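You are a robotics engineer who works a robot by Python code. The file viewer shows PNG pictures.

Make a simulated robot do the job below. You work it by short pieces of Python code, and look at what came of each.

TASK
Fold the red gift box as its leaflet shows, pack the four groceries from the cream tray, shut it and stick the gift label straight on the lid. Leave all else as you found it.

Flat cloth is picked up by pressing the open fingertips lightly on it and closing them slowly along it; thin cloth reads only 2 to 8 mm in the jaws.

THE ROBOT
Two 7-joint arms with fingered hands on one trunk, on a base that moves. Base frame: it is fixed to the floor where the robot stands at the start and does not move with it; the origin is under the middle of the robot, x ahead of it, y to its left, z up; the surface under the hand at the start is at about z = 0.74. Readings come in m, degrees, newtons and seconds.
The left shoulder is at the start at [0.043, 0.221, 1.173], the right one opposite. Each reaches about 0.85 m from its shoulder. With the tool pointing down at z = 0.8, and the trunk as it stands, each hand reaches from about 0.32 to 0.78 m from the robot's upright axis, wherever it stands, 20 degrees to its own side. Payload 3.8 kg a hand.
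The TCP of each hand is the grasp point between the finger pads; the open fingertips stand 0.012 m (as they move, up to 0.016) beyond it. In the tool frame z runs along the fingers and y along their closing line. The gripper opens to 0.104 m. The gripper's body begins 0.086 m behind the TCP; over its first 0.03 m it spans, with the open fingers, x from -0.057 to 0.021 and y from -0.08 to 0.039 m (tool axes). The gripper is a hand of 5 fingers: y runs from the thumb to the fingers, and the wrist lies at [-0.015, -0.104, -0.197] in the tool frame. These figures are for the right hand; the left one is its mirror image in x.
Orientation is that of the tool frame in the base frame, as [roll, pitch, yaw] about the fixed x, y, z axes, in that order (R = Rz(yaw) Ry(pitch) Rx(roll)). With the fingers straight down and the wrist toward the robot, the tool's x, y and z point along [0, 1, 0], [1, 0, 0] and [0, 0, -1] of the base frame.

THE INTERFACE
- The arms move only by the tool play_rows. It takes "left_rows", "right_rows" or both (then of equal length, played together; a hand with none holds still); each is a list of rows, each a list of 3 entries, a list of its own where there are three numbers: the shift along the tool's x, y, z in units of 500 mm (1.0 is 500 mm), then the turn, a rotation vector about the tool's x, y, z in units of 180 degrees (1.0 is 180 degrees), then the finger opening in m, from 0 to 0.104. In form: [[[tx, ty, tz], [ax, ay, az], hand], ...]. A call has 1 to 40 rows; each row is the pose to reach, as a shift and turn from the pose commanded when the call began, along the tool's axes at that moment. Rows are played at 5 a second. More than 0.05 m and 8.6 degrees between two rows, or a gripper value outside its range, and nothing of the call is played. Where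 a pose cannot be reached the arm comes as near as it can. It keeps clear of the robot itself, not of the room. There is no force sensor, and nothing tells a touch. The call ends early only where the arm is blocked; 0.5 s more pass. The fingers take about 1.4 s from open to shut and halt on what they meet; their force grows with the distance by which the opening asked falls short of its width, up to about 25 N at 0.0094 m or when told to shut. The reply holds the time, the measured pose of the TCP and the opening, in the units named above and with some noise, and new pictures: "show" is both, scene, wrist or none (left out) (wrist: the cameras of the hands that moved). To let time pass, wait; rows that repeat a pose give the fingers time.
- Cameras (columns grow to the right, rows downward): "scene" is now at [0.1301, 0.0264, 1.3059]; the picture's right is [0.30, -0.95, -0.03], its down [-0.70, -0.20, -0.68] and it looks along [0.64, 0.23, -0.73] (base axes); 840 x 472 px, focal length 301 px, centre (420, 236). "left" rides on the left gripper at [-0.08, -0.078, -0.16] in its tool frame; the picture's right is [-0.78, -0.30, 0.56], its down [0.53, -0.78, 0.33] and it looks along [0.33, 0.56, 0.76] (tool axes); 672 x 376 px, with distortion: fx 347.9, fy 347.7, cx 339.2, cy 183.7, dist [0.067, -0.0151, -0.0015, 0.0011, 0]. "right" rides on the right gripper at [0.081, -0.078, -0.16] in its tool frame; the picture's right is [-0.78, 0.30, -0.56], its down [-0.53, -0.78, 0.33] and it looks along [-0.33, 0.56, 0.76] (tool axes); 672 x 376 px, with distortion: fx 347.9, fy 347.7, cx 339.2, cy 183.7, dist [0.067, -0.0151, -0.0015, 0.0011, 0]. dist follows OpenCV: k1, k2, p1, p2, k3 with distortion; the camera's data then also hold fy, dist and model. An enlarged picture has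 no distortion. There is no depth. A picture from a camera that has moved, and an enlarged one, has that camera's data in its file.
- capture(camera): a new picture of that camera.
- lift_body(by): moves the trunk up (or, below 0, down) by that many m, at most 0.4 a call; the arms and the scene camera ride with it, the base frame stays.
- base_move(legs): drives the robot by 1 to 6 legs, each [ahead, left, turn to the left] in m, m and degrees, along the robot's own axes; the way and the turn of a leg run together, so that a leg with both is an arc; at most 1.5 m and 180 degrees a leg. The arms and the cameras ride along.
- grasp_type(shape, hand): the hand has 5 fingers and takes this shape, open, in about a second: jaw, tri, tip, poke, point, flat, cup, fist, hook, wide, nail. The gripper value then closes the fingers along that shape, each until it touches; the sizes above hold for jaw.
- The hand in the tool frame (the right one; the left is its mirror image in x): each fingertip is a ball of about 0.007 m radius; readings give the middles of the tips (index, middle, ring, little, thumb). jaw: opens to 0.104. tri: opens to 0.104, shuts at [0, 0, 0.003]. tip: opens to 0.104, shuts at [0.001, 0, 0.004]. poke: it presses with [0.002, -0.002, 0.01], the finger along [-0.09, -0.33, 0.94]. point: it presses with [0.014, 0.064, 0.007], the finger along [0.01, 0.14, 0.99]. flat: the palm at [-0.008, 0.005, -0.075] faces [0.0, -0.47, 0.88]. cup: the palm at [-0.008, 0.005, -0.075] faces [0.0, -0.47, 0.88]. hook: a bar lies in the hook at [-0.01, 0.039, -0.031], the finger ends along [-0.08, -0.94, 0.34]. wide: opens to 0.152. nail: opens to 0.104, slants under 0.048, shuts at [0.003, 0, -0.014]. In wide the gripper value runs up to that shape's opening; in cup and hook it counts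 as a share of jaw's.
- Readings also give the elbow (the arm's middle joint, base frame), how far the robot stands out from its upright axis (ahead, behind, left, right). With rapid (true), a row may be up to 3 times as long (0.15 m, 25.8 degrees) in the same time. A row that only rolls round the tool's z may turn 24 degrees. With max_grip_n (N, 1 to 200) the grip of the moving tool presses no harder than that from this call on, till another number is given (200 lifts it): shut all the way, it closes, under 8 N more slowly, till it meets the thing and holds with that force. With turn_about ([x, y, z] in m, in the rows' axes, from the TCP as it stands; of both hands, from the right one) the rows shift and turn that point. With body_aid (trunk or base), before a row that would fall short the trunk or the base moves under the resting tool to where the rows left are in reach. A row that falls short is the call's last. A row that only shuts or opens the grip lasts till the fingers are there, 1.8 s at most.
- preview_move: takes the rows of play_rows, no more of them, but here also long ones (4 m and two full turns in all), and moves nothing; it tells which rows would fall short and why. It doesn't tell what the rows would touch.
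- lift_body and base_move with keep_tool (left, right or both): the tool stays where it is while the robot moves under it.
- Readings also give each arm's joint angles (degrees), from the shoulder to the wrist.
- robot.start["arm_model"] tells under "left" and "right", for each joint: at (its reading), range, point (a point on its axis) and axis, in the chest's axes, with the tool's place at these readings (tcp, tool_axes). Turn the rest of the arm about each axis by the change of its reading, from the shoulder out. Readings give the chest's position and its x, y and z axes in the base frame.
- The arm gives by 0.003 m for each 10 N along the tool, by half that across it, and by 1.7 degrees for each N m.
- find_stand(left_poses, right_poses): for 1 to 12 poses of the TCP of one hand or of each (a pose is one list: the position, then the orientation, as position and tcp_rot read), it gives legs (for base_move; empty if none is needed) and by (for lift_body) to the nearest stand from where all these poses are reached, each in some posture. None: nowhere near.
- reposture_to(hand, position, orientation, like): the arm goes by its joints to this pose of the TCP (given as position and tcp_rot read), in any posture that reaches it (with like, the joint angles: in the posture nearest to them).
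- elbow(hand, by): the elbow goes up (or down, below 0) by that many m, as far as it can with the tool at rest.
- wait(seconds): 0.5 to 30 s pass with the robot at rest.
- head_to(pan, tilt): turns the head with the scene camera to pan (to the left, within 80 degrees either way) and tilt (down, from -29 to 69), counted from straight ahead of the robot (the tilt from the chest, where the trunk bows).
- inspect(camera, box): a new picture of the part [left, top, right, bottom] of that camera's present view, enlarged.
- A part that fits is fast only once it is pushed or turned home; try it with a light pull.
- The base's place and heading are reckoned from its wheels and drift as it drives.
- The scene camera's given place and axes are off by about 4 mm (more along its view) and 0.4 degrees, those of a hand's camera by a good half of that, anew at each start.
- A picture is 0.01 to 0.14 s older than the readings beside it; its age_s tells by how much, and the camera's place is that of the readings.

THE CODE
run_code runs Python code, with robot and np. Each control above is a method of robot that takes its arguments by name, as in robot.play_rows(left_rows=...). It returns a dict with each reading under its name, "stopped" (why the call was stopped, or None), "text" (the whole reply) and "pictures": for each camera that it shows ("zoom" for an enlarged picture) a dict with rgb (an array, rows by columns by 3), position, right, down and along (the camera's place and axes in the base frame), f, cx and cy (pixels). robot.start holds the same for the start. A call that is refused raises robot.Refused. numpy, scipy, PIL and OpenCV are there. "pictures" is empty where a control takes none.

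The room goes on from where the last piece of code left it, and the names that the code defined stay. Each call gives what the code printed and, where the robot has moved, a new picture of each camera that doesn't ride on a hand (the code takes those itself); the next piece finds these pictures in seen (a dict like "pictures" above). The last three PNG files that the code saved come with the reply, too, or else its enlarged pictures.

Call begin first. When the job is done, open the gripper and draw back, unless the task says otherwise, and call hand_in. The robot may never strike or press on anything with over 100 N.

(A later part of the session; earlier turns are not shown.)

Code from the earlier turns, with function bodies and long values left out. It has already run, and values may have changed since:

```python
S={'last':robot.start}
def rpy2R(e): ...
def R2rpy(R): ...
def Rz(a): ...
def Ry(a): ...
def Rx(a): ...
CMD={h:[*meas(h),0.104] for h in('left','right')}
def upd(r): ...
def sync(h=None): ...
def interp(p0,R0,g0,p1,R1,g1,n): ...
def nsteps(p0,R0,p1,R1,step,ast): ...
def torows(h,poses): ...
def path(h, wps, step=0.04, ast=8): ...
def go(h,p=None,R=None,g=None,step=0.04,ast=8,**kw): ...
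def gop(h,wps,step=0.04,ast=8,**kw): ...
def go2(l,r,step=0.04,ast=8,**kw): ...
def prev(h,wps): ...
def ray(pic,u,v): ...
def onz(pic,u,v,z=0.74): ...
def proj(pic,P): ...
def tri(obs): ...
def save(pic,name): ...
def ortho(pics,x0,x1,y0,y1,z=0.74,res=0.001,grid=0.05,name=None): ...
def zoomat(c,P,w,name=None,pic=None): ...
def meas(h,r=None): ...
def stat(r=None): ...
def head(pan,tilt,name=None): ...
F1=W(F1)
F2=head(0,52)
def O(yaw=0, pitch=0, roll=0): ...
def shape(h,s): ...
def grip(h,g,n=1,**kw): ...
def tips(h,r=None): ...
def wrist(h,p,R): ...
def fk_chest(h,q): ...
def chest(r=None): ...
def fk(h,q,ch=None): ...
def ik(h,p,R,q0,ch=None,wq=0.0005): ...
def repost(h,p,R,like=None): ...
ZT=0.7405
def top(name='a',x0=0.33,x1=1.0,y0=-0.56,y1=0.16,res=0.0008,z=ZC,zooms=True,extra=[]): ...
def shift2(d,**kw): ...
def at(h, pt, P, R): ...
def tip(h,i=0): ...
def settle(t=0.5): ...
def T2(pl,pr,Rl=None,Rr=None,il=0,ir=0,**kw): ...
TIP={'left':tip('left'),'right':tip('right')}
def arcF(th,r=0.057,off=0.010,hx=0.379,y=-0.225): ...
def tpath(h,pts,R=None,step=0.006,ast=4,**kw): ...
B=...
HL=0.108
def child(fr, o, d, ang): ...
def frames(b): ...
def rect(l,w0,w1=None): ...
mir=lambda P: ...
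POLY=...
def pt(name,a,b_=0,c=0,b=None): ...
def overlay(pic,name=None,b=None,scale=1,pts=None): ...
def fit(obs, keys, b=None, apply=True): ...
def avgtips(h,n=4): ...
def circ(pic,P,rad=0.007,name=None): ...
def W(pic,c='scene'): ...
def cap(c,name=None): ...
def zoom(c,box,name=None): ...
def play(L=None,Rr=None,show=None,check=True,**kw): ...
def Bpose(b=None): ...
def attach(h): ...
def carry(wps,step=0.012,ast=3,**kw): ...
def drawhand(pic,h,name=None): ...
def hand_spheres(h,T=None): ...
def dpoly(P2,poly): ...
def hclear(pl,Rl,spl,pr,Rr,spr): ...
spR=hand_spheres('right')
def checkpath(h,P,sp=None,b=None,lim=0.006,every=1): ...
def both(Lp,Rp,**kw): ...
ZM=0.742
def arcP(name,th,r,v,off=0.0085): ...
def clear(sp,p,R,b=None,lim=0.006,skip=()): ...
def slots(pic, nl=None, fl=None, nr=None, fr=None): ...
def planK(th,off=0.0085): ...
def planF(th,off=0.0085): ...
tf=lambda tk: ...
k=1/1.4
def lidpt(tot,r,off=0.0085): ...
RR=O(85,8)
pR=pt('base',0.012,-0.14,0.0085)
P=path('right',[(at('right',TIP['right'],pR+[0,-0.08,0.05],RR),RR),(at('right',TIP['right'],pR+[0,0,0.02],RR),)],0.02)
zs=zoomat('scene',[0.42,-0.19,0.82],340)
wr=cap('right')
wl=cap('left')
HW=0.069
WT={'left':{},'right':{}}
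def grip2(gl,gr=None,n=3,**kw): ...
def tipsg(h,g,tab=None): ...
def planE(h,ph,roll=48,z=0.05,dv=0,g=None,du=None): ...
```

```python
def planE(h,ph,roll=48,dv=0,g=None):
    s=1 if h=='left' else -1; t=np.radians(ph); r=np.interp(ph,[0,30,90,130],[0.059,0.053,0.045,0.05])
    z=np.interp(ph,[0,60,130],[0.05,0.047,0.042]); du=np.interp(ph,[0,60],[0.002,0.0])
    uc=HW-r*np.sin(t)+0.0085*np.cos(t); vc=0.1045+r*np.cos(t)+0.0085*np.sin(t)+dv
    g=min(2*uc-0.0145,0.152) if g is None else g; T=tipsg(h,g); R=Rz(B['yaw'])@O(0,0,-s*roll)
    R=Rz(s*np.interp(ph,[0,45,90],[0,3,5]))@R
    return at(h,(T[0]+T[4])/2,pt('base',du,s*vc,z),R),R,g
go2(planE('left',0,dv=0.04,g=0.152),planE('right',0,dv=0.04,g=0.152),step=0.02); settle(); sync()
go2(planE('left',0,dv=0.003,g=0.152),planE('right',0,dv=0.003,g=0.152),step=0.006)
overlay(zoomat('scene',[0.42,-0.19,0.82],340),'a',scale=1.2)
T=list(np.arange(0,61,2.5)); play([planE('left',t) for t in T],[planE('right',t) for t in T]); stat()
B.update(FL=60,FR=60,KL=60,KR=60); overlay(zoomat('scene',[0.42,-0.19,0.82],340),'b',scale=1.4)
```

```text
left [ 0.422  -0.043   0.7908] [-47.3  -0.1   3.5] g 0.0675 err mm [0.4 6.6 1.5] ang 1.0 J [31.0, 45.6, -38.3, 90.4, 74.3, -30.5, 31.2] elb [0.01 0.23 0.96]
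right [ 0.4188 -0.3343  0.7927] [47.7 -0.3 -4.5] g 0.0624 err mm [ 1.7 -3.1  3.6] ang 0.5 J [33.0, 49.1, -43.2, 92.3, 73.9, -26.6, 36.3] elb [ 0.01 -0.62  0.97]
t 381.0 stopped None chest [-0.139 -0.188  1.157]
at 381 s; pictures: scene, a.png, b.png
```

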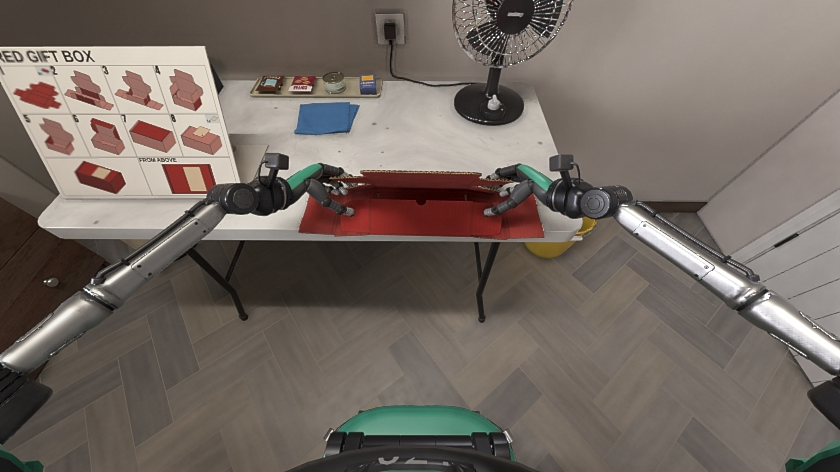

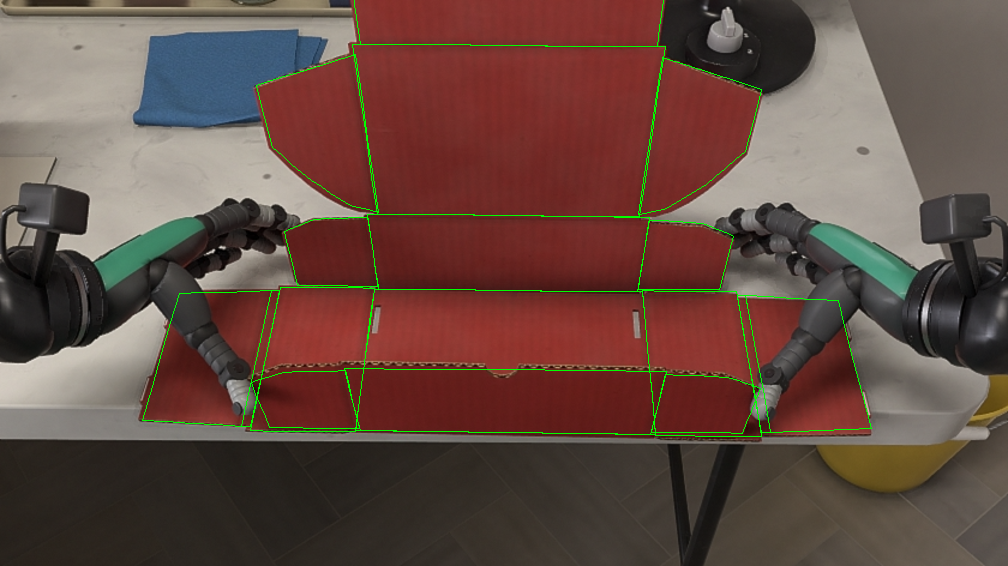

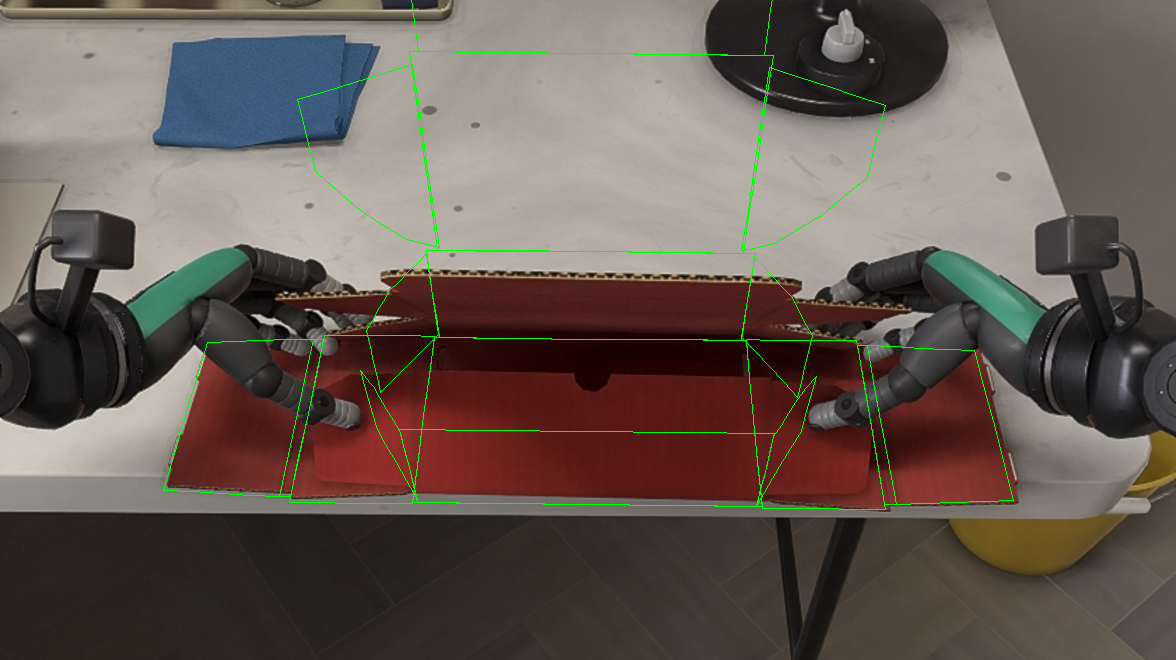

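```python
cap('left','a'); cap('right','b')
T=list(np.arange(55,-1,-5)); play([planE('left',t) for t in T]+[planE('left',0,dv=0.005,g=0.152)]*2,[planE('right',t) for t in T]+[planE('right',0,dv=0.005,g=0.152)]*2)
go2(planE('left',0,dv=0.05,g=0.152),planE('right',0,dv=0.05,g=0.152),step=0.008); settle(1)
B.update(FL=0,FR=0,KL=0,KR=0,F=100,K=100); zs=zoomat('scene',[0.42,-0.19,0.82],340); overlay(zs,'c',scale=1.4)
```

```text
at 387 s; pictures: scene, a.png, b.png, c.png
```

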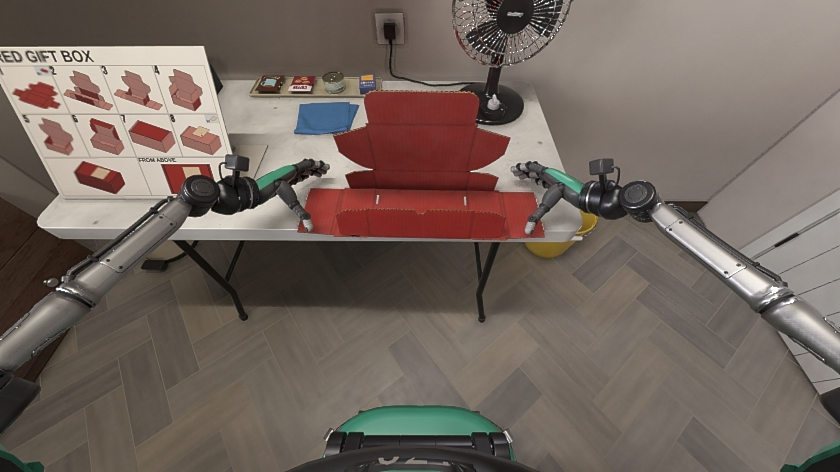

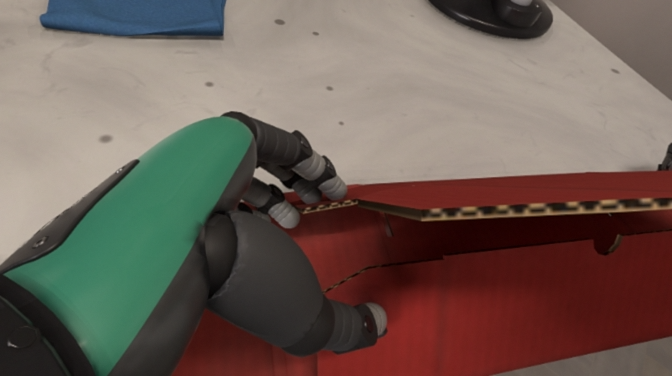

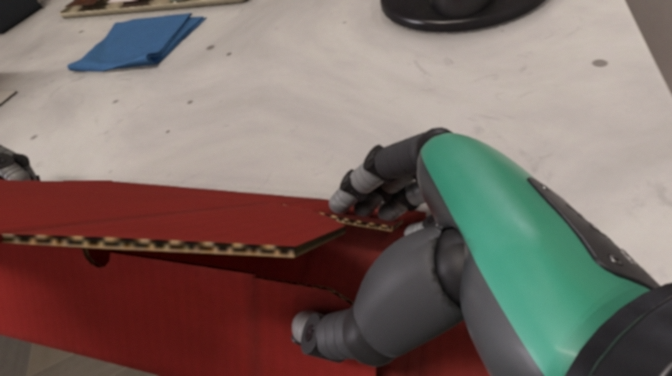

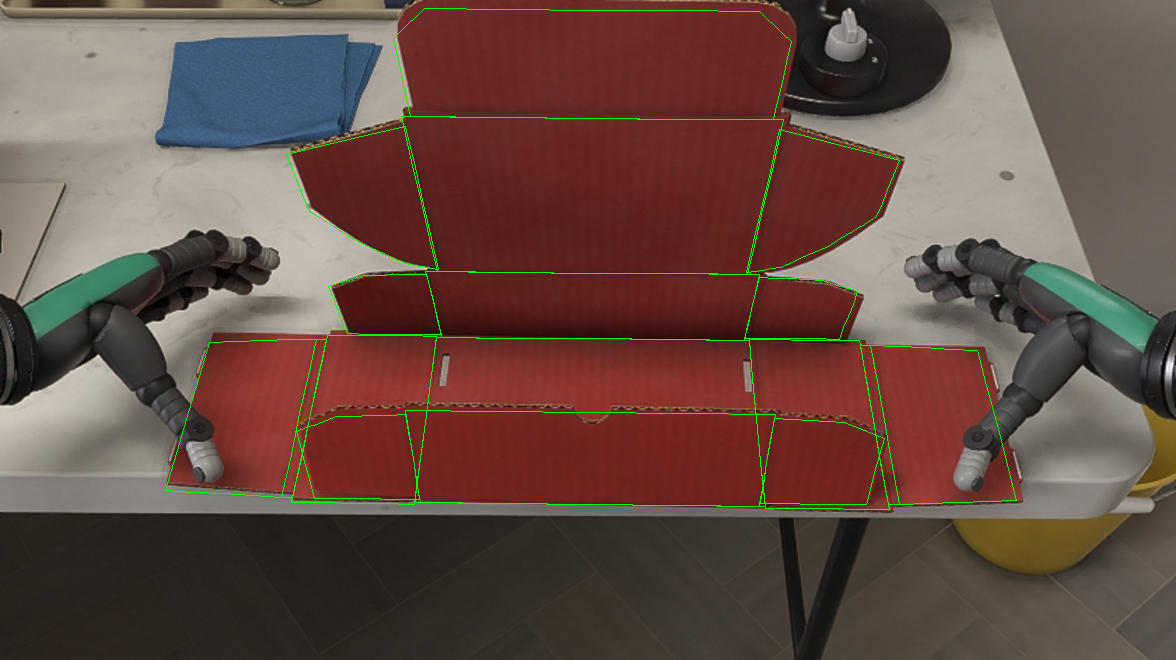

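```python
fit(slots(zs,None,(445*k,370*k),None,(747*k,376*k))+[(zs,214*k,333*k,'IL',0.073,-0.062),(zs,985*k,347*k,'IR',0.073,0.062),(zs,1021*k,501*k,'IR',0.073,-0.062),(zs,167*k,486*k,'IL',0.073,0.062)],['x','y','yaw'])
fit([(zs,592*k,406*k,'F',0.075,0),(zs,760*k,273*k,'K',0.075,-0.1045),(zs,427*k,270*k,'K',0.075,0.1045),(zs,789*k,115*k,'lid',0.134,-0.097),(zs,405*k,108*k,'lid',0.134,0.097)],['F','K','lid'])
go2(([0.38,0.08,0.86],O(-30,0,-15),0.05),([0.38,-0.50,0.82],O(45,5,15),0.05))
shape('left','point'); shape('right','flat'); grip2(0.0,0.1); settle(); sync()
TIP={'left':tip('left',0),'right':tip('right',1)}; spL=hand_spheres('left'); spR=hand_spheres('right'); print(TIP)
RR=O(85,8); pR=pt('base',0.012,-0.14,0.0085)
P=path('right',[(at('right',TIP['right'],pR+[0,-0.08,0.04],RR),RR),(at('right',TIP['right'],pR+[0,0,0.02],RR),)],0.02)
checkpath('right',P,lim=0.008)
play(Rr=P); settle(); sync('right'); tpath('right',[pR+[0,0,-0.011]],step=0.008); stat()
```

```text
{'x': 0.4211, 'y': -0.1925, 'yaw': -1.3228} resid mm [1.  1.4 3.  3.1 0.9 2.2]
{'F': 102.4554, 'K': 100.6468, 'lid': -0.5585} resid mm [0.6 2.7 2.3 0.5 1.1]
point 0.0 [[-0.0141, 0.0679, -0.0017], [0.0096, -0.0079, -0.052], [0.0247, -0.0098, -0.0591], [0.0366, -0.0115, -0.0597], [-0.0181, 0.0331, -0.0267]]
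flat 0.0958 [[0.0108, 0.0921, -0.0215], [-0.0105, 0.1039, -0.0172], [-0.0325, 0.0942, -0.0219], [-0.0532, 0.0695, -0.0295], [0.045, 0.0532, -0.0451]]
{'left': array([-0.0131,  0.0625,  0.0002]), 'right': array([-0.0113,  0.1058, -0.0188])}
right 10 [ 0.41  -0.434  0.737] ['KR:littleTip 1']
left [0.3801 0.0798 0.8592] [-14.7  -0.2 -30.2] g 0.096 err mm [-0.3 -0.1  0.2] ang 0.1 J [41.5, 61.4, -35.3, 95.3, 87.0, -59.4, -9.4] elb [0.   0.28 1.04]
right [ 0.4103 -0.434   0.708 ] [-0.2 -9.2 84.8] g 0.0958 err mm [ 1.1 -0.6  2. ] ang 1.1 J [52.4, 32.0, -41.3, 43.8, 97.9, -76.3, -96.6] elb [ 0.1  -0.55  0.98]
t 402.1 stopped None chest [-0.141 -0.189  1.158]
at 402 s; pictures: scene
```

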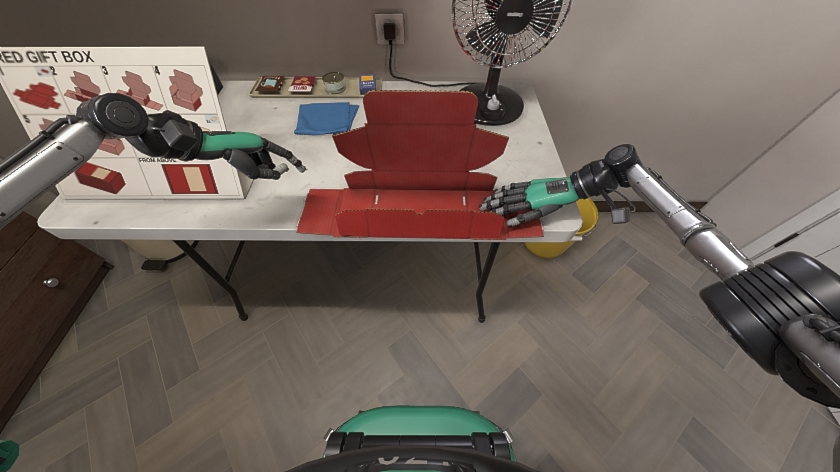

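```python
def wallpt(name,th,r,v,off):
    b=dict(B); b[name]=th
    if name=='K': b['lid']=0
    return pt(name,r,v,off,b=b)
def tway(h,pts,R=None):
    W_=[]
    for P in pts:
        if isinstance(P,tuple): P,R=P
        R_=CMD[h][1] if R is None else R
        W_.append((at(h,TIP[h],P,R_),R_))
    return W_
R1=O(-35,18)
w1=tway('left',[(pt('base',-0.04,0.06,0.125),R1),wallpt('K',101,0.125,0.02,0.025)])
checkpath('left',path('left',w1,0.02),lim=0.008); gop('left',w1,step=0.025); settle(); sync('left'); TIP['left']=tip('left')
tpath('left',[wallpt('K',t,0.125,0.02,0.0085) for t in(100,95,90,87,85)],step=0.005)
B.update(K=86,lid=0)
R2=O(-35,-5)
w2=tway('left',[pt('base',0.02,0.03,0.125),(pt('base',-0.025,0.04,0.11),R2),pt('base',-0.025,0.04,0.064)])
checkpath('left',path('left',w2,0.01),lim=0.004); gop('left',w2,step=0.02)
w3=tway('left',[wallpt('F',t,0.064,-0.04,0.0085) for t in(102,95,90,86)])
b=dict(B); b['F']=86; print(clear(spL,*w3[-1],b))
gop('left',w3,step=0.004); B['F']=87
tpath('left',[pt('base',-0.04,0.04,0.07),pt('base',-0.04,0.06,0.13),pt('base',-0.04,0.25,0.12)],step=0.02); settle()
zs=zoomat('scene',[0.42,-0.19,0.82],340); overlay(zs,'c',scale=1.4); overlay(cap('right'),'a',scale=1.3)
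```

```text
['F:index -3']
at 419 s; pictures: scene, c.png, a.png
```

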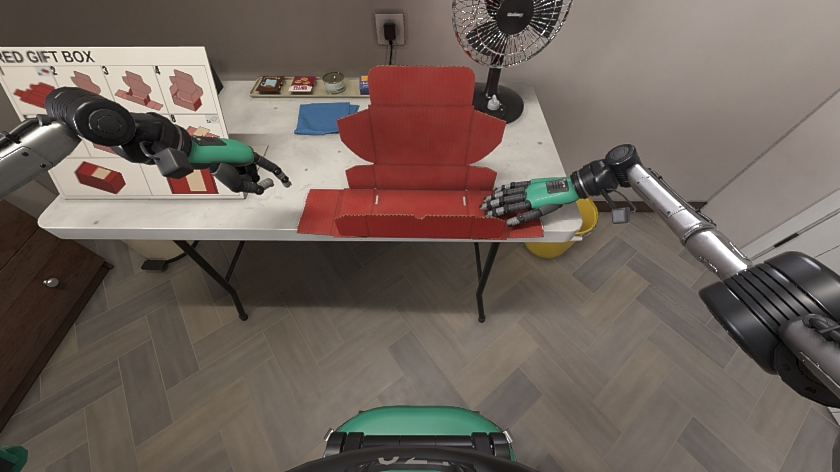

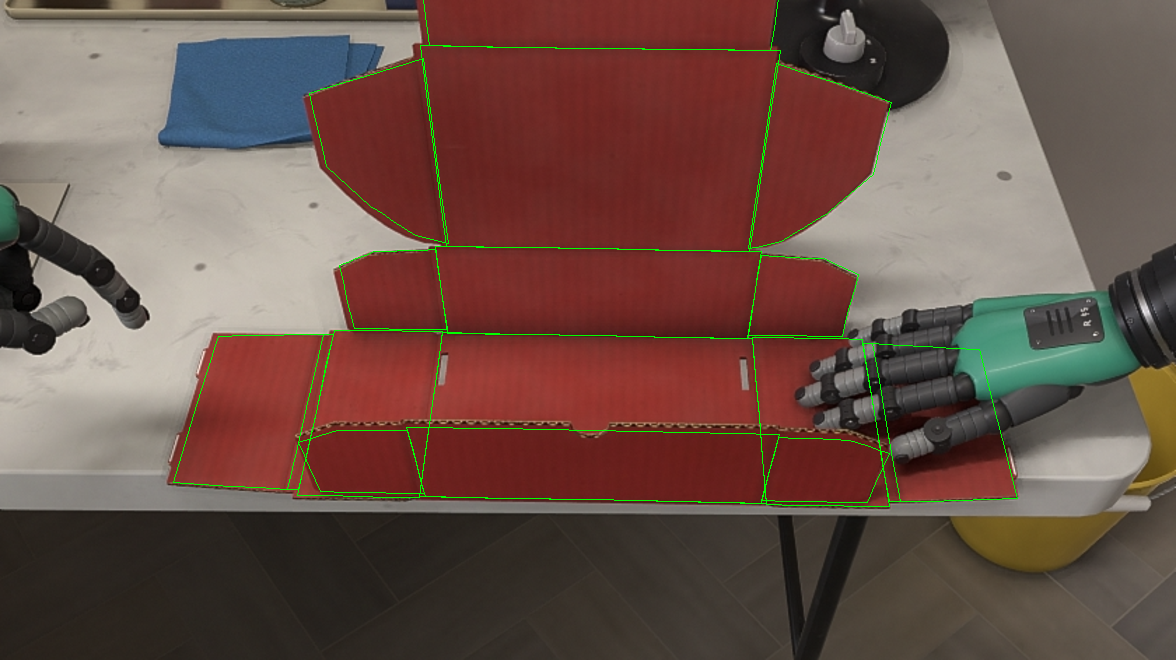

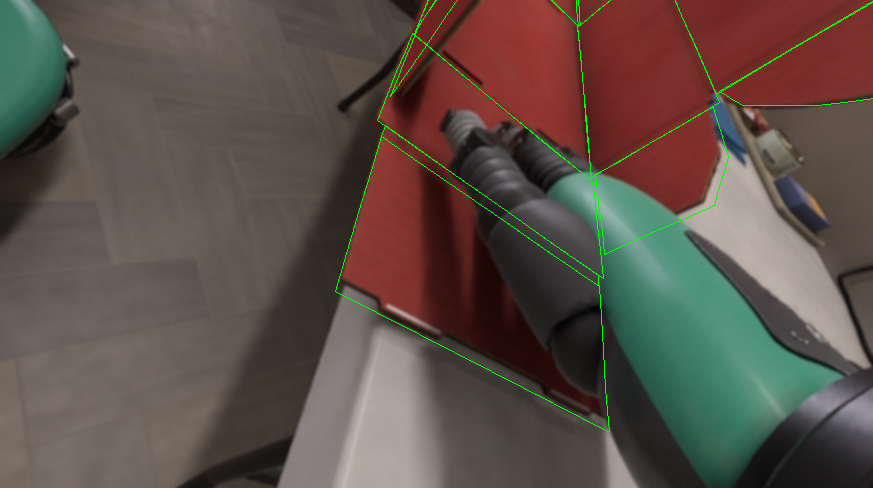

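```python
B.update(F=90,y=-0.1915)
F1=W(F1); F2=W(F2); Fn=cap('scene')
print(tri([(F1,355.5,229,),(Fn,205,46),(F2,208.5,108.5)]),onz(Fn,245,198,ZT),onz(Fn,59,199,ZT))
LEAF=[onz(Fn,245,198,ZT),tri([(F1,355.5,229,),(Fn,205,46),(F2,208.5,108.5)])[0]]
def dleaf(P):
    a,b_=LEAF; e=(b_-a)*[1,0,1]; Ln=np.linalg.norm(e); e/=Ln; n=np.array([e[2],0,-e[0]]); Q=P-a
    return np.sqrt((Q@n)**2+np.maximum(np.maximum(-Q@e,Q@e-Ln),0)**2+np.maximum(np.maximum(min(a[1],b_[1])-P[:,1],P[:,1]-0.68),0)**2)
def armclear(h,p,R,q0=None):
    q,e,a=ik(h,p,R,S['last'][h+'_joint angles'] if q0 is None else q0); pts=fk(h,q)[2]
    P=np.linspace(pts[3],pts[5],12); sp=hand_spheres(h); Q=p+sp[:,:3]@R.T
    return q.round(),round(e,1),'leaf %.0f'%(1000*min((dleaf(P)-0.045).min(),(dleaf(Q)-sp[:,3]).min()))
def earpt(name,ph,r,z=0.0115,off=0.0085):
    b=dict(B); b[name]=ph; sg=1 if name in('FL','KR') else -1
    return pt(name,r,sg*z,-off,b=b)
print(earpt('KL',0,0.055),earpt('FL',0,0.055),earpt('KL',120,0.05))
for R_,nm in[(O(-60,10,-0),'a'),(Ry(15)@O(-60,15),'b'),(Ry(15)@O(-65,25),'c'),(O(-80,15),'d'),(Ry(25)@O(-50,20),'e')]:
    print(nm)
    for ph in(0,30,60,90,128):
        b=dict(B); b['KL']=ph; p=at('left',TIP['left'],earpt('KL',ph,0.055),R_); print('  ',ph,clear(spL,p,R_,b,0.004),armclear('left',p,R_) if ph in(0,128) else '')
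```

```text
(array([0.6042, 0.216 , 1.0089]), [2.0, 1.9, 0.8]) [0.464  0.2216 0.7405] [0.4606 0.6569 0.7405]
[ 0.503  -0.0338  0.7529] [ 0.3473 -0.0303  0.7535] [ 0.4455 -0.1052  0.7568]
a
   0 ['KL:index -8'] (array([ 53.,  28., -35.,  48.,  87., -61., -71.]), np.float64(0.0), 'leaf 76')
   30 ['KL:index -2'] 
   60 ['KL:indexTip -0'] 
   90 ['KL:indexTip -0'] 
   128 ['KL:indexTip -0'] (array([ 43.,  35., -42.,  76.,  81., -51., -49.]), np.float64(0.0), 'leaf 167')
b
   0 ['KL:index -5'] (array([ 70.,  15., -33.,  11.,  86., -71., -80.]), np.float64(0.8), 'leaf 43')
   30 ['KL:indexTip 0'] 
   60 ['KL:indexTip -0'] 
   90 ['KL:indexTip -0'] 
   128 ['KL:indexTip -0'] (array([ 48.,  29., -40.,  64.,  86., -63., -49.]), np.float64(0.0), 'leaf 136')
c
   0 ['KL:index -3'] (array([ 68.,  19., -50.,  11., 116., -70., -91.]), np.float64(10.1), 'leaf 16')
   30 ['KL:indexTip 0'] 
   60 ['KL:indexTip -0'] 
   90 ['KL:indexTip -0'] 
   128 ['KL:indexTip -0'] (array([ 44.,  25., -32.,  56.,  95., -64., -66.]), np.float64(0.0), 'leaf 106')
d
   0 ['KL:index -4'] (array([  72.,   18.,  -62.,   11.,  120.,  -71., -107.]), np.float64(18.4), 'leaf 5')
   30 ['KL:indexTip 0'] 
   60 ['KL:indexTip -0'] 
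   90 ['KL:indexTip -0'] 
   128 ['KL:indexTip -0'] (array([ 53.,  21., -35.,  46.,  91., -71., -86.]), np.float64(0.0), 'leaf 100')
e
   0 ['KL:index -5'] (array([ 59.,  24., -35.,  37.,  86., -68., -53.]), np.float64(0.0), 'leaf 61')
   30 ['KL:indexTip 0'] 
   60 ['KL:indexTip -0'] 
   90 ['KL:indexTip -0'] 
   128 ['KL:indexTip -0'] (array([ 46.,  32., -42.,  71.,  83., -60., -31.]), np.float64(0.0), 'leaf 153')
at 419 s; pictures: none, as the robot has not moved
```

```python
def planEar(h,name,ph,dv=0):
    s=1 if h=='left' else -1; r=np.interp(ph,[0,30,90,130],[0.060,0.055,0.052,0.052])
    if name[0]=='K': R=Ry(np.interp(ph,[0,90],[25,10]))@O(-s*np.interp(ph,[0,90],[50,55]),20)
    else: R=O(-s*np.interp(ph,[0,70,130],[55,70,88]),18)
    R=Rz(B['yaw'])@R
    P=earpt(name,ph,r); P[2]=ZM+0.0125; P[1]+=s*dv
    return at(h,TIP[h],P,R),R
p0,R0=planEar('left','KL',-14,0.035)
wps=[(p0+[-0.02,0,0.07],R0),(p0,R0)]
checkpath('left',path('left',wps+[planEar('left','KL',-14)],0.01),lim=0.004)
gop('left',wps,step=0.025); settle(); sync('left'); TIP['left']=tip('left'); gop('left',[planEar('left','KL',-14)],step=0.008)
overlay(cap('left'),'a',scale=1.3)
gop('left',[planEar('left','KL',t) for t in range(-10,46,5)],step=0.006); B['KL']=45; stat()
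overlay(zoomat('scene',[0.45,-0.12,0.80],260),'c',scale=1.4); overlay(cap('left'),'b',scale=1.3)
```

```text
Traceback (most recent call last):
  File "code72", line 12, in <module>
    gop('left',wps,step=0.025); settle(); sync('left'); TIP['left']=tip('left'); gop('left',[planEar('left','KL',-14)],step=0.008)
    ~~~^^^^^^^^^^^^^^^^^^^^^^^
  File "code2", line 67, in gop
    return play(L=P,**kw) if h=='left' else play(Rr=P,**kw)
           ~~~~^^^^^^^^^^
  File "code43", line 12, in play
    if 'every row is in reach' not in t: raise RuntimeError('preview: '+t)
                                         ^^^^^^^^^^^^^^^^^^^^^^^^^^^^^^^^^
RuntimeError: preview: left hand would fall short: row 9 (row 9: the arm is stretched; short by 0.013 m and 0.0 degrees; the last pose is in reach with the trunk moved by -0.1 m; with body_aid the robot looks for a place from which the rows are in reach)
left fingertips at the last pose, as now bent (base frame): [[0.502, 0.129, 0.755], [0.464, 0.203, 0.798], [0.47, 0.218, 0.799], [0.477, 0.228, 0.799], [0.477, 0.152, 0.78]]
at 419 s; pictures: scene
```

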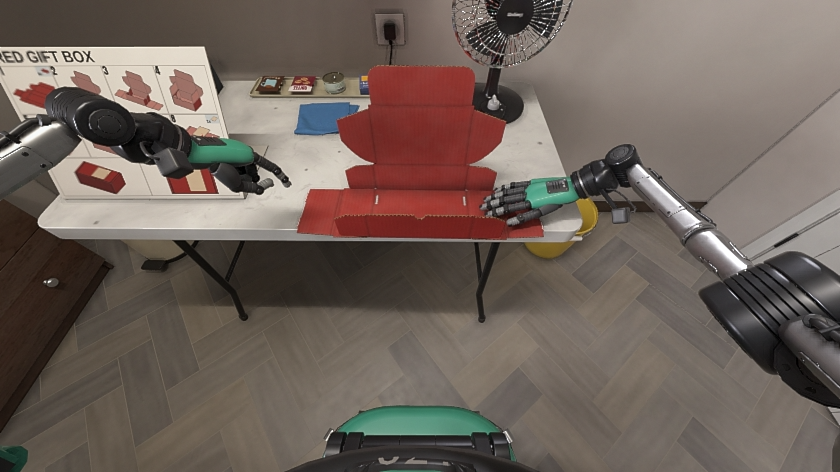

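```python
go2((CMD['left'][0]+[-0.03,0,0],),(CMD['right'][0]+[-0.0,-0.10,0.05],))
r=upd(robot.base_move(legs=[[0.05,0,0]])); sync(); stat()
zs=zoomat('scene',[0.42,-0.19,0.82],380); overlay(zs,'c',scale=1.4)
pR=pt('base',0.012,-0.14,0.0085)
tpath('right',[pR+[0,-0.08,0.04],pR+[0,0,0.02]],step=0.02); settle(); sync('right'); tpath('right',[pR+[0,0,-0.012]],step=0.008); stat()
```

```text
left [0.3653 0.1039 0.8682] [  0.    5.3 -35. ] g 0.0002 err mm [0. 0. 0.] ang 0.0 J [32.8, 76.5, -32.4, 114.8, 78.3, -57.4, -4.4] elb [0.01 0.31 1.09]
right [ 0.4597 -0.5336  0.7563] [-0.1 -8.2 84.7] g 0.0002 err mm [0. 0. 0.] ang 0.0 J [59.7, 36.9, -38.5, 33.8, 97.3, -87.4, -103.6] elb [ 0.16 -0.57  1.02]
t 421.6 stopped None chest [-0.088 -0.189  1.158]
left [0.3657 0.1038 0.8698] [ -0.    5.1 -35.1] g 0.0002 err mm [ 0.4 -0.1  1.6] ang 0.2 J [32.7, 76.4, -32.4, 114.7, 78.3, -57.3, -4.4] elb [0.01 0.31 1.09]
right [ 0.4124 -0.4327  0.707 ] [-0.5 -9.3 84.8] g 0.0002 err mm [ 3.1 -0.4  2.2] ang 1.1 J [40.2, 40.8, -37.6, 64.0, 98.8, -72.6, -90.1] elb [ 0.09 -0.59  0.97]
t 426.3 stopped None chest [-0.091 -0.189  1.157]
at 426 s; pictures: scene, c.png
```

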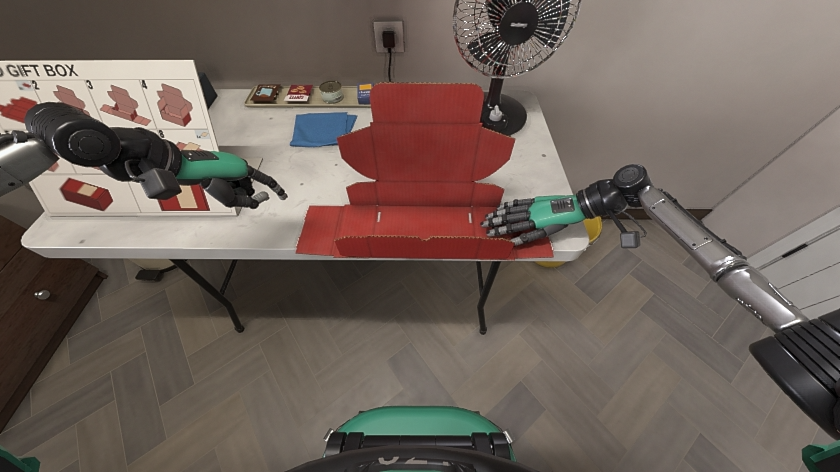

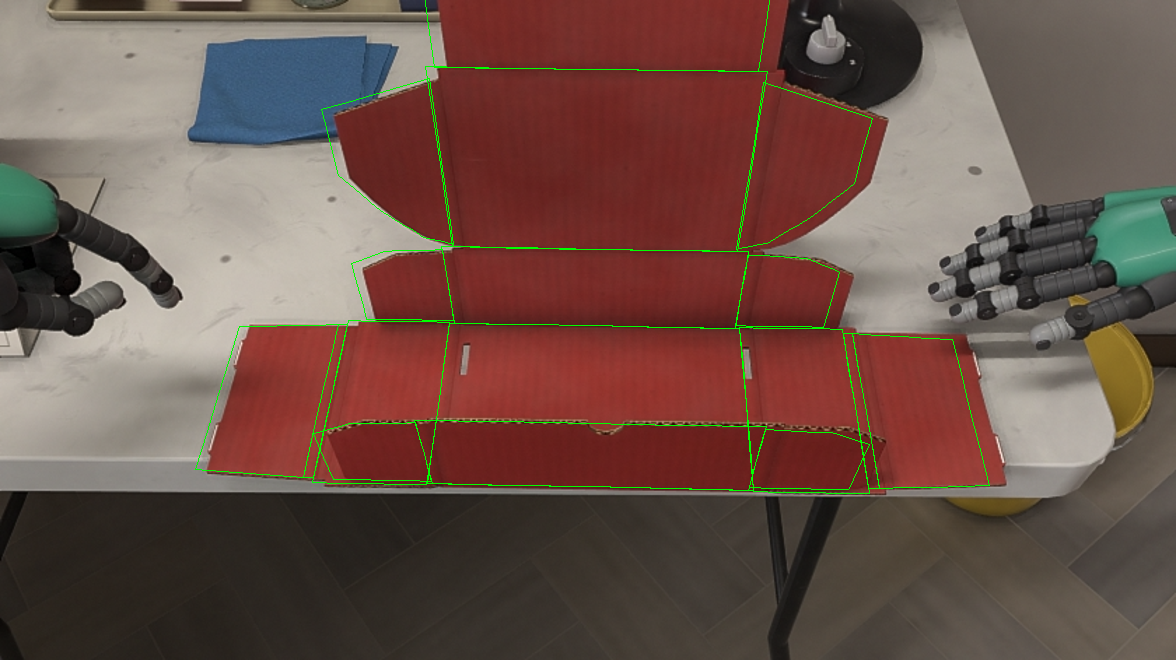

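```python
B['y']-=0.0092
zs=zoomat('scene',[0.42,-0.19,0.82],380); overlay(zs,'a',scale=1.4)
p0,R0=planEar('left','KL',-12,0.03)
wps=[(p0+[-0.02,0,0.07],R0),(p0,R0)]
print(armclear('left',p0,R0))
checkpath('left',path('left',wps+[planEar('left','KL',-12)],0.01),lim=0.004)
gop('left',wps,step=0.025); settle(); sync('left'); TIP['left']=tip('left'); gop('left',[planEar('left','KL',-12)],step=0.008)
gop('left',[planEar('left','KL',t) for t in range(-10,46,5)],step=0.006); B['KL']=45; stat()
overlay(zoomat('scene',[0.45,-0.12,0.80],260),'c',scale=1.4); overlay(cap('left'),'b',scale=1.3)
```

```text
(array([ 51.,  33., -36.,  53.,  90., -68., -49.]), np.float64(0.0), 'leaf 38')
left [0.4353 0.001  0.742 ] [-14.3  -9.1 -50.1] g 0.0959 err mm [ 2.2 -2.3  0.1] ang 0.4 J [36.8, 41.8, -36.2, 77.0, 91.9, -56.7, -45.2] elb [0.08 0.21 0.96]
right [ 0.4121 -0.4316  0.7093] [ -0.7 -10.1  84.9] g 0.0 err mm [2.8 0.8 4.5] ang 2.0 J [40.0, 40.9, -37.2, 64.4, 99.4, -72.6, -90.2] elb [ 0.09 -0.59  0.97]
t 434.4 stopped None chest [-0.091 -0.189  1.157]
at 434 s; pictures: scene, a.png, c.png, b.png
```

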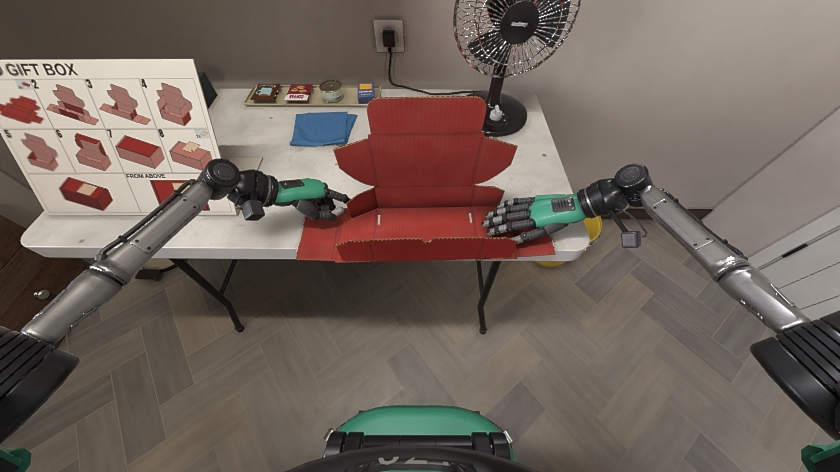

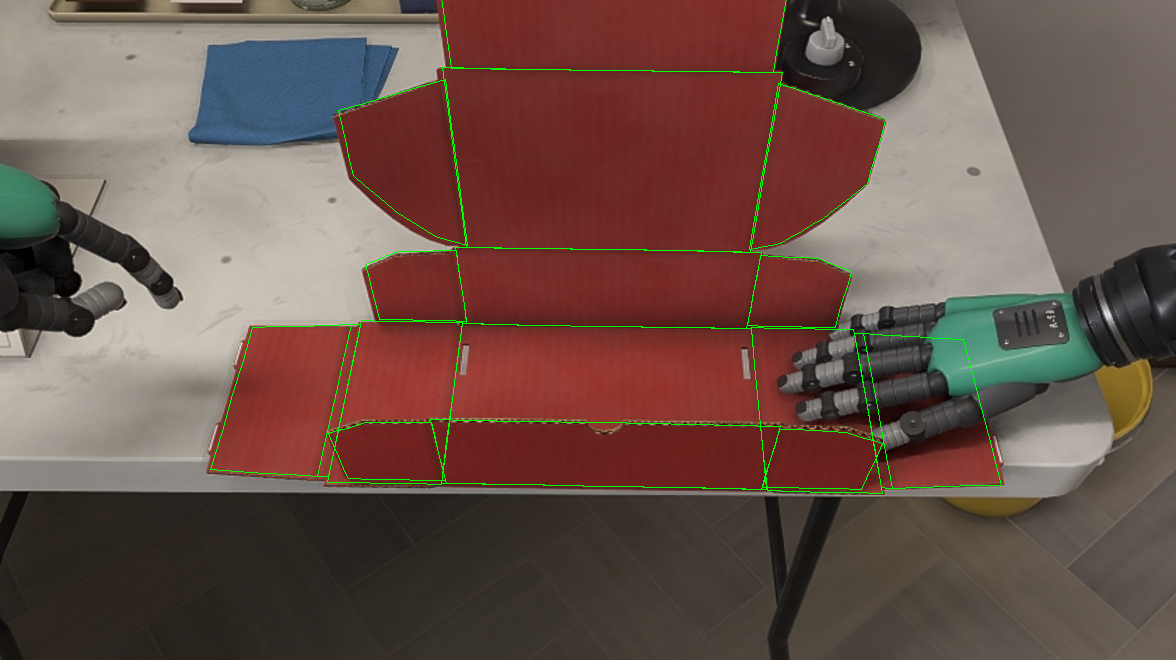

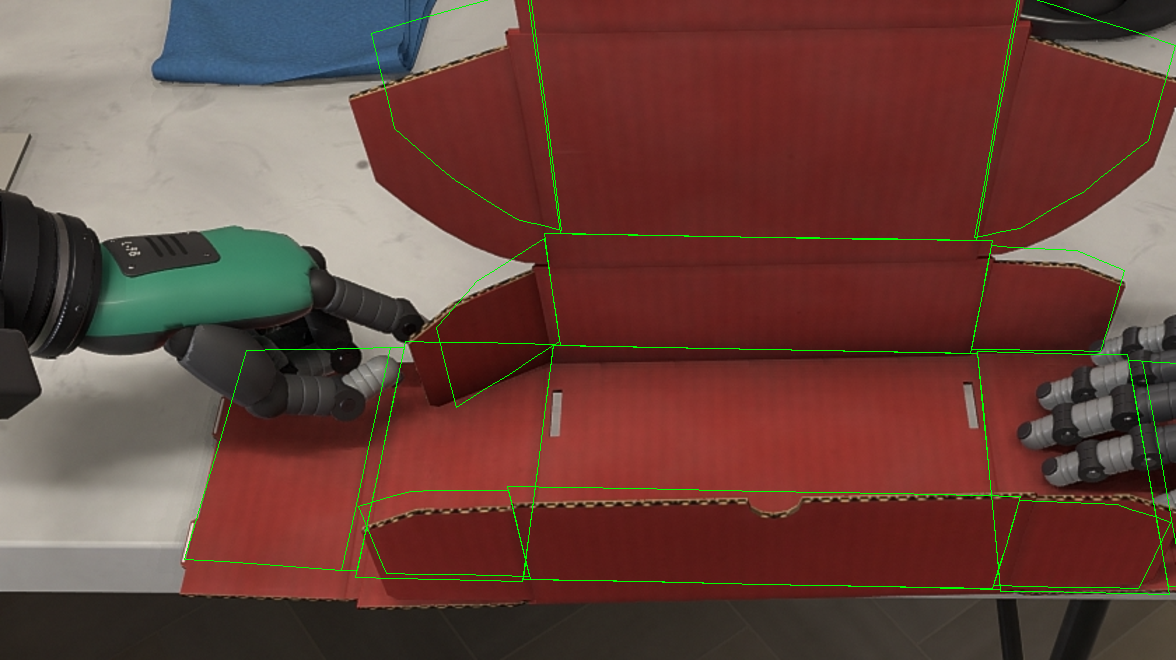

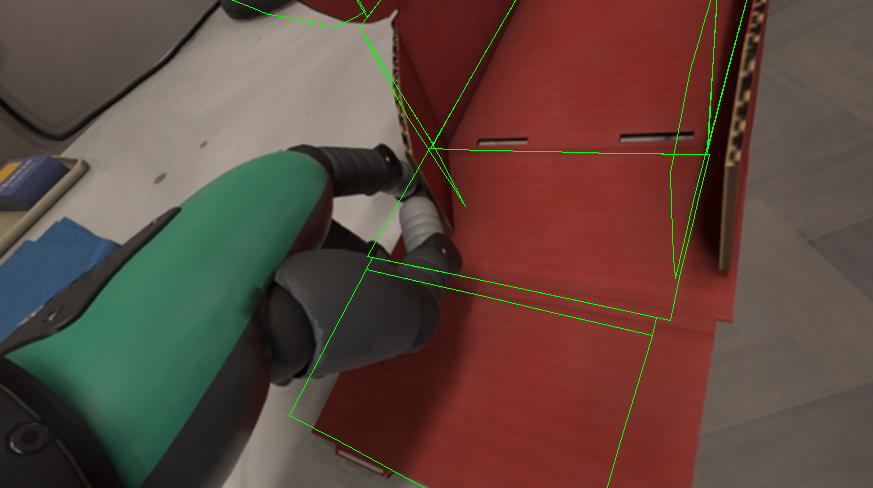

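```python
gop('left',[planEar('left','KL',20),planEar('left','KL',0,0.01),planEar('left','KL',0,0.03)],step=0.008)
go('right',CMD['right'][0]+[0,0,0.03]); go('right',[0.39,-0.47,0.86],O(80,0)); shape('right','jaw'); grip('right',0.075,4); settle(); sync()
zs=zoomat('scene',[0.42,-0.19,0.82],380); save(zs,'a'); cap('left','b')
```

```text
jaw 0.0967 [[0.0073, 0.0639, 0.0015], [-0.0115, 0.0608, 0.0044], [-0.0276, 0.0637, -0.0011], [-0.045, 0.06, -0.022], [0.0081, -0.0526, 0.0037]]
at 442 s; pictures: scene, a.png, b.png
```

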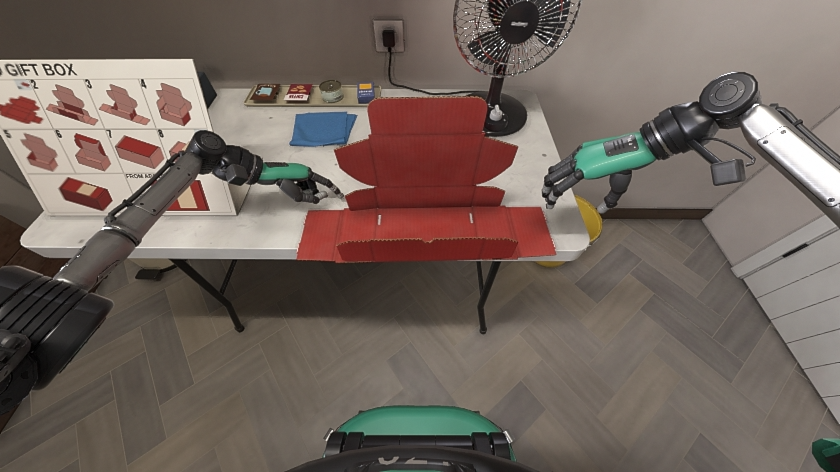

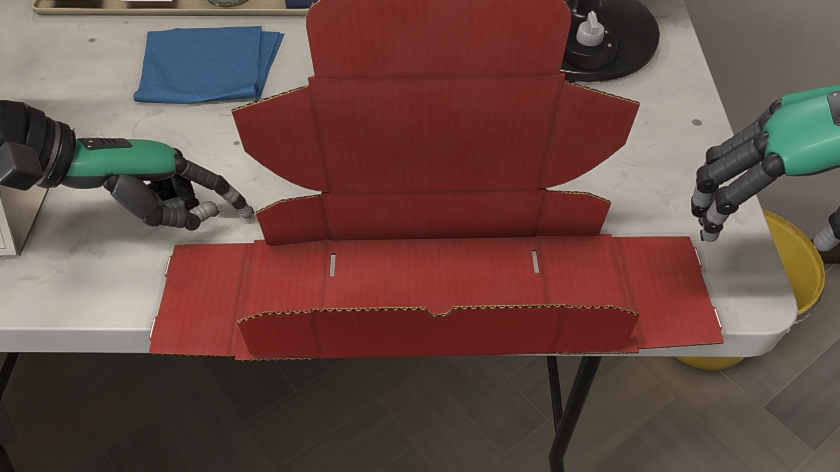

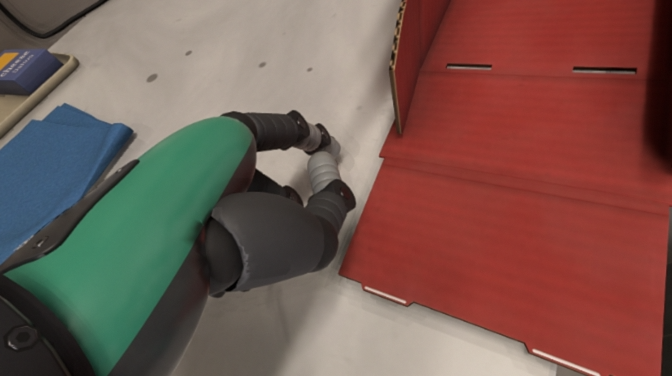

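```python
def refit(zs,sl=None,I=None,Ft=None,Kt=None,Lt=None,k=1):
    f=lambda p:(p[0]*k,p[1]*k) if p else None
    o=slots(zs,*[f(p) for p in sl]) if sl else []
    if I:
        for p,(n,b_) in zip(I,[('IL',0.062),('IL',-0.062),('IR',-0.062),('IR',0.062)]):   # left near, left far, right near, right far
            if p: o.append((zs,*f(p),n,0.073,b_))
    if o: fit(o,['x','y','yaw'])
    o=[];ks=[]
    if Ft: o.append((zs,*f(Ft),'F',0.075,0)); ks.append('F')
    if Kt: o+=[(zs,*f(p),'K',0.075,s*0.1) for p,s in zip(Kt,(1,-1)) if p]; ks.append('K')
    if Lt: o+=[(zs,*f(p),'lid',0.134,s*0.097) for p,s in zip(Lt,(1,-1)) if p]; ks.append('lid')
    if o: fit(o,ks)
B['KL']=8
refit(zs,[None,(333,265),None,(535,262)],[(150,353),(175,245),(722,343),(690,237)],(440,308),[(325,193),(543,189)],[(309,77),(566,72)])
spR=hand_spheres('right')
def holdR(u=0.011,v=-0.012,z=0.746):
    RR=O(90+B['yaw'],0)
    wps=[(pt('base',-0.018,-0.2,0.115),RR),(pt('base',-0.018,v,0.115),),(pt('base',-0.018,v,0.03),)]
    checkpath('right',path('right',wps,0.02),lim=0.005); gop('right',wps,step=0.025); settle(); sync('right')
    go('right',pt('base',u,v,0.024),step=0.006); p=CMD['right'][0].copy(); p[2]=z; go('right',p,step=0.008)
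holdR(); stat(); B.update(K=88,lid=0)
overlay(zoomat('scene',[0.42,-0.19,0.82],380),'a',scale=1.4); overlay(cap('left'),'b',scale=1.3)
```

```text
{'x': 0.4149, 'y': -0.2035, 'yaw': 1.1379} resid mm [1.1 1.2 1.  2.5 0.8 2.7]
{'F': 90.7024, 'K': 94.0967, 'lid': -1.6153} resid mm [0.5 2.7 2.1 1.5 2.1]
left [0.4736 0.0462 0.7472] [-19.2  -3.5 -47.4] g 0.0959 err mm [-1.3  0.3  0.6] ang 0.0 J [49.1, 35.7, -37.3, 55.9, 92.1, -67.5, -48.5] elb [0.13 0.19 0.98]
right [ 0.4263 -0.2137  0.7535] [-0.4 -0.4 90.9] g 0.0722 err mm [0.2 1.6 7.5] ang 0.6 J [53.2, 20.8, -52.2, 70.7, 77.7, -70.1, -61.0] elb [ 0.16 -0.49  0.97]
t 448.4 stopped None chest [-0.091 -0.19   1.157]
at 448 s; pictures: scene, a.png, b.png
```

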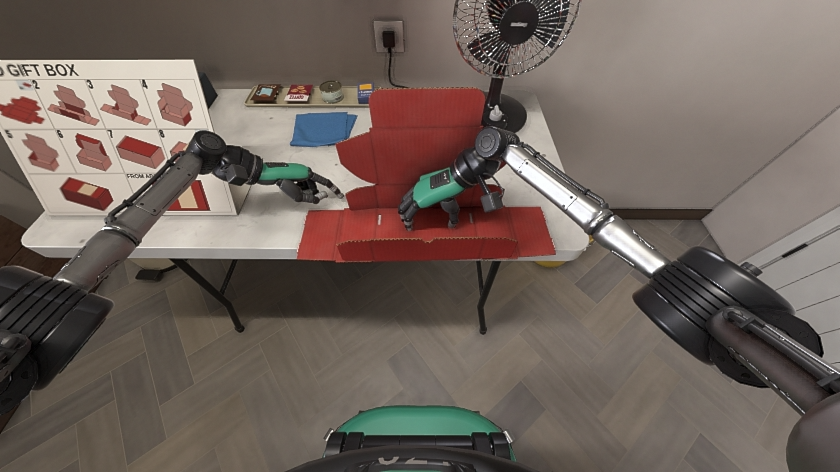

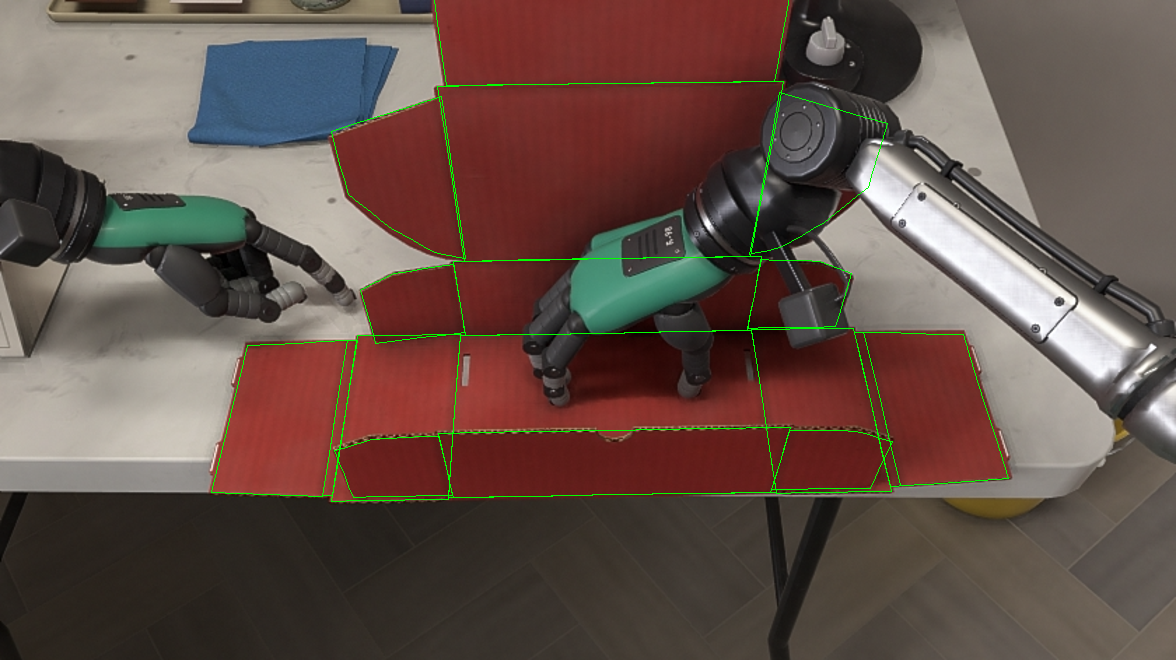

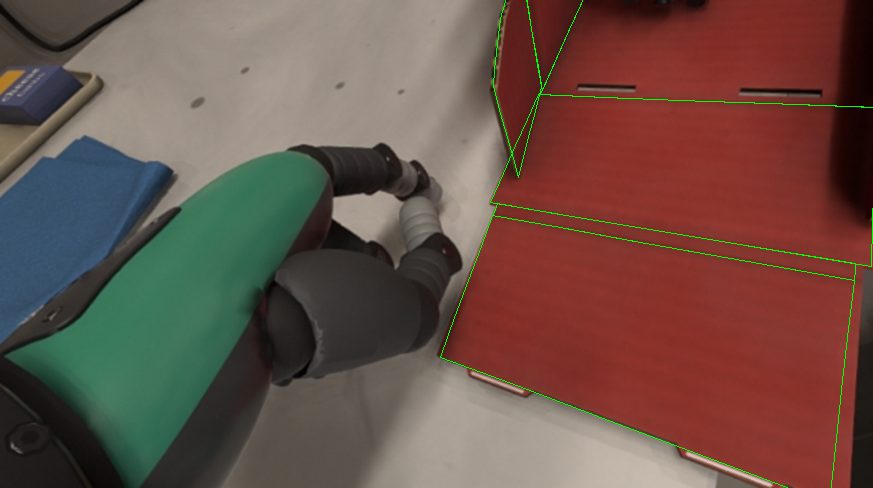

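```python
gop('left',[planEar('left','KL',-6,0.02),planEar('left','KL',-6)],step=0.008)
gop('left',[planEar('left','KL',t) for t in range(0,91,5)],step=0.006); B['KL']=90; stat()
overlay(zoomat('scene',[0.45,-0.12,0.80],260),'c',scale=1.4); overlay(cap('left'),'b',scale=1.3)
```

```text
left [ 0.4011 -0.0339  0.7402] [ -8.2 -14.  -51.4] g 0.0959 err mm [-2.1  0.4  2.6] ang 0.2 J [26.9, 45.9, -36.0, 92.2, 86.7, -44.4, -41.9] elb [0.04 0.23 0.96]
right [ 0.4267 -0.2136  0.7536] [-0.4 -0.5 90.8] g 0.0724 err mm [0.5 1.7 7.6] ang 0.7 J [53.2, 20.9, -52.2, 70.7, 77.8, -70.0, -61.2] elb [ 0.16 -0.49  0.97]
t 454.7 stopped None chest [-0.091 -0.189  1.157]
at 455 s; pictures: scene, c.png, b.png
```

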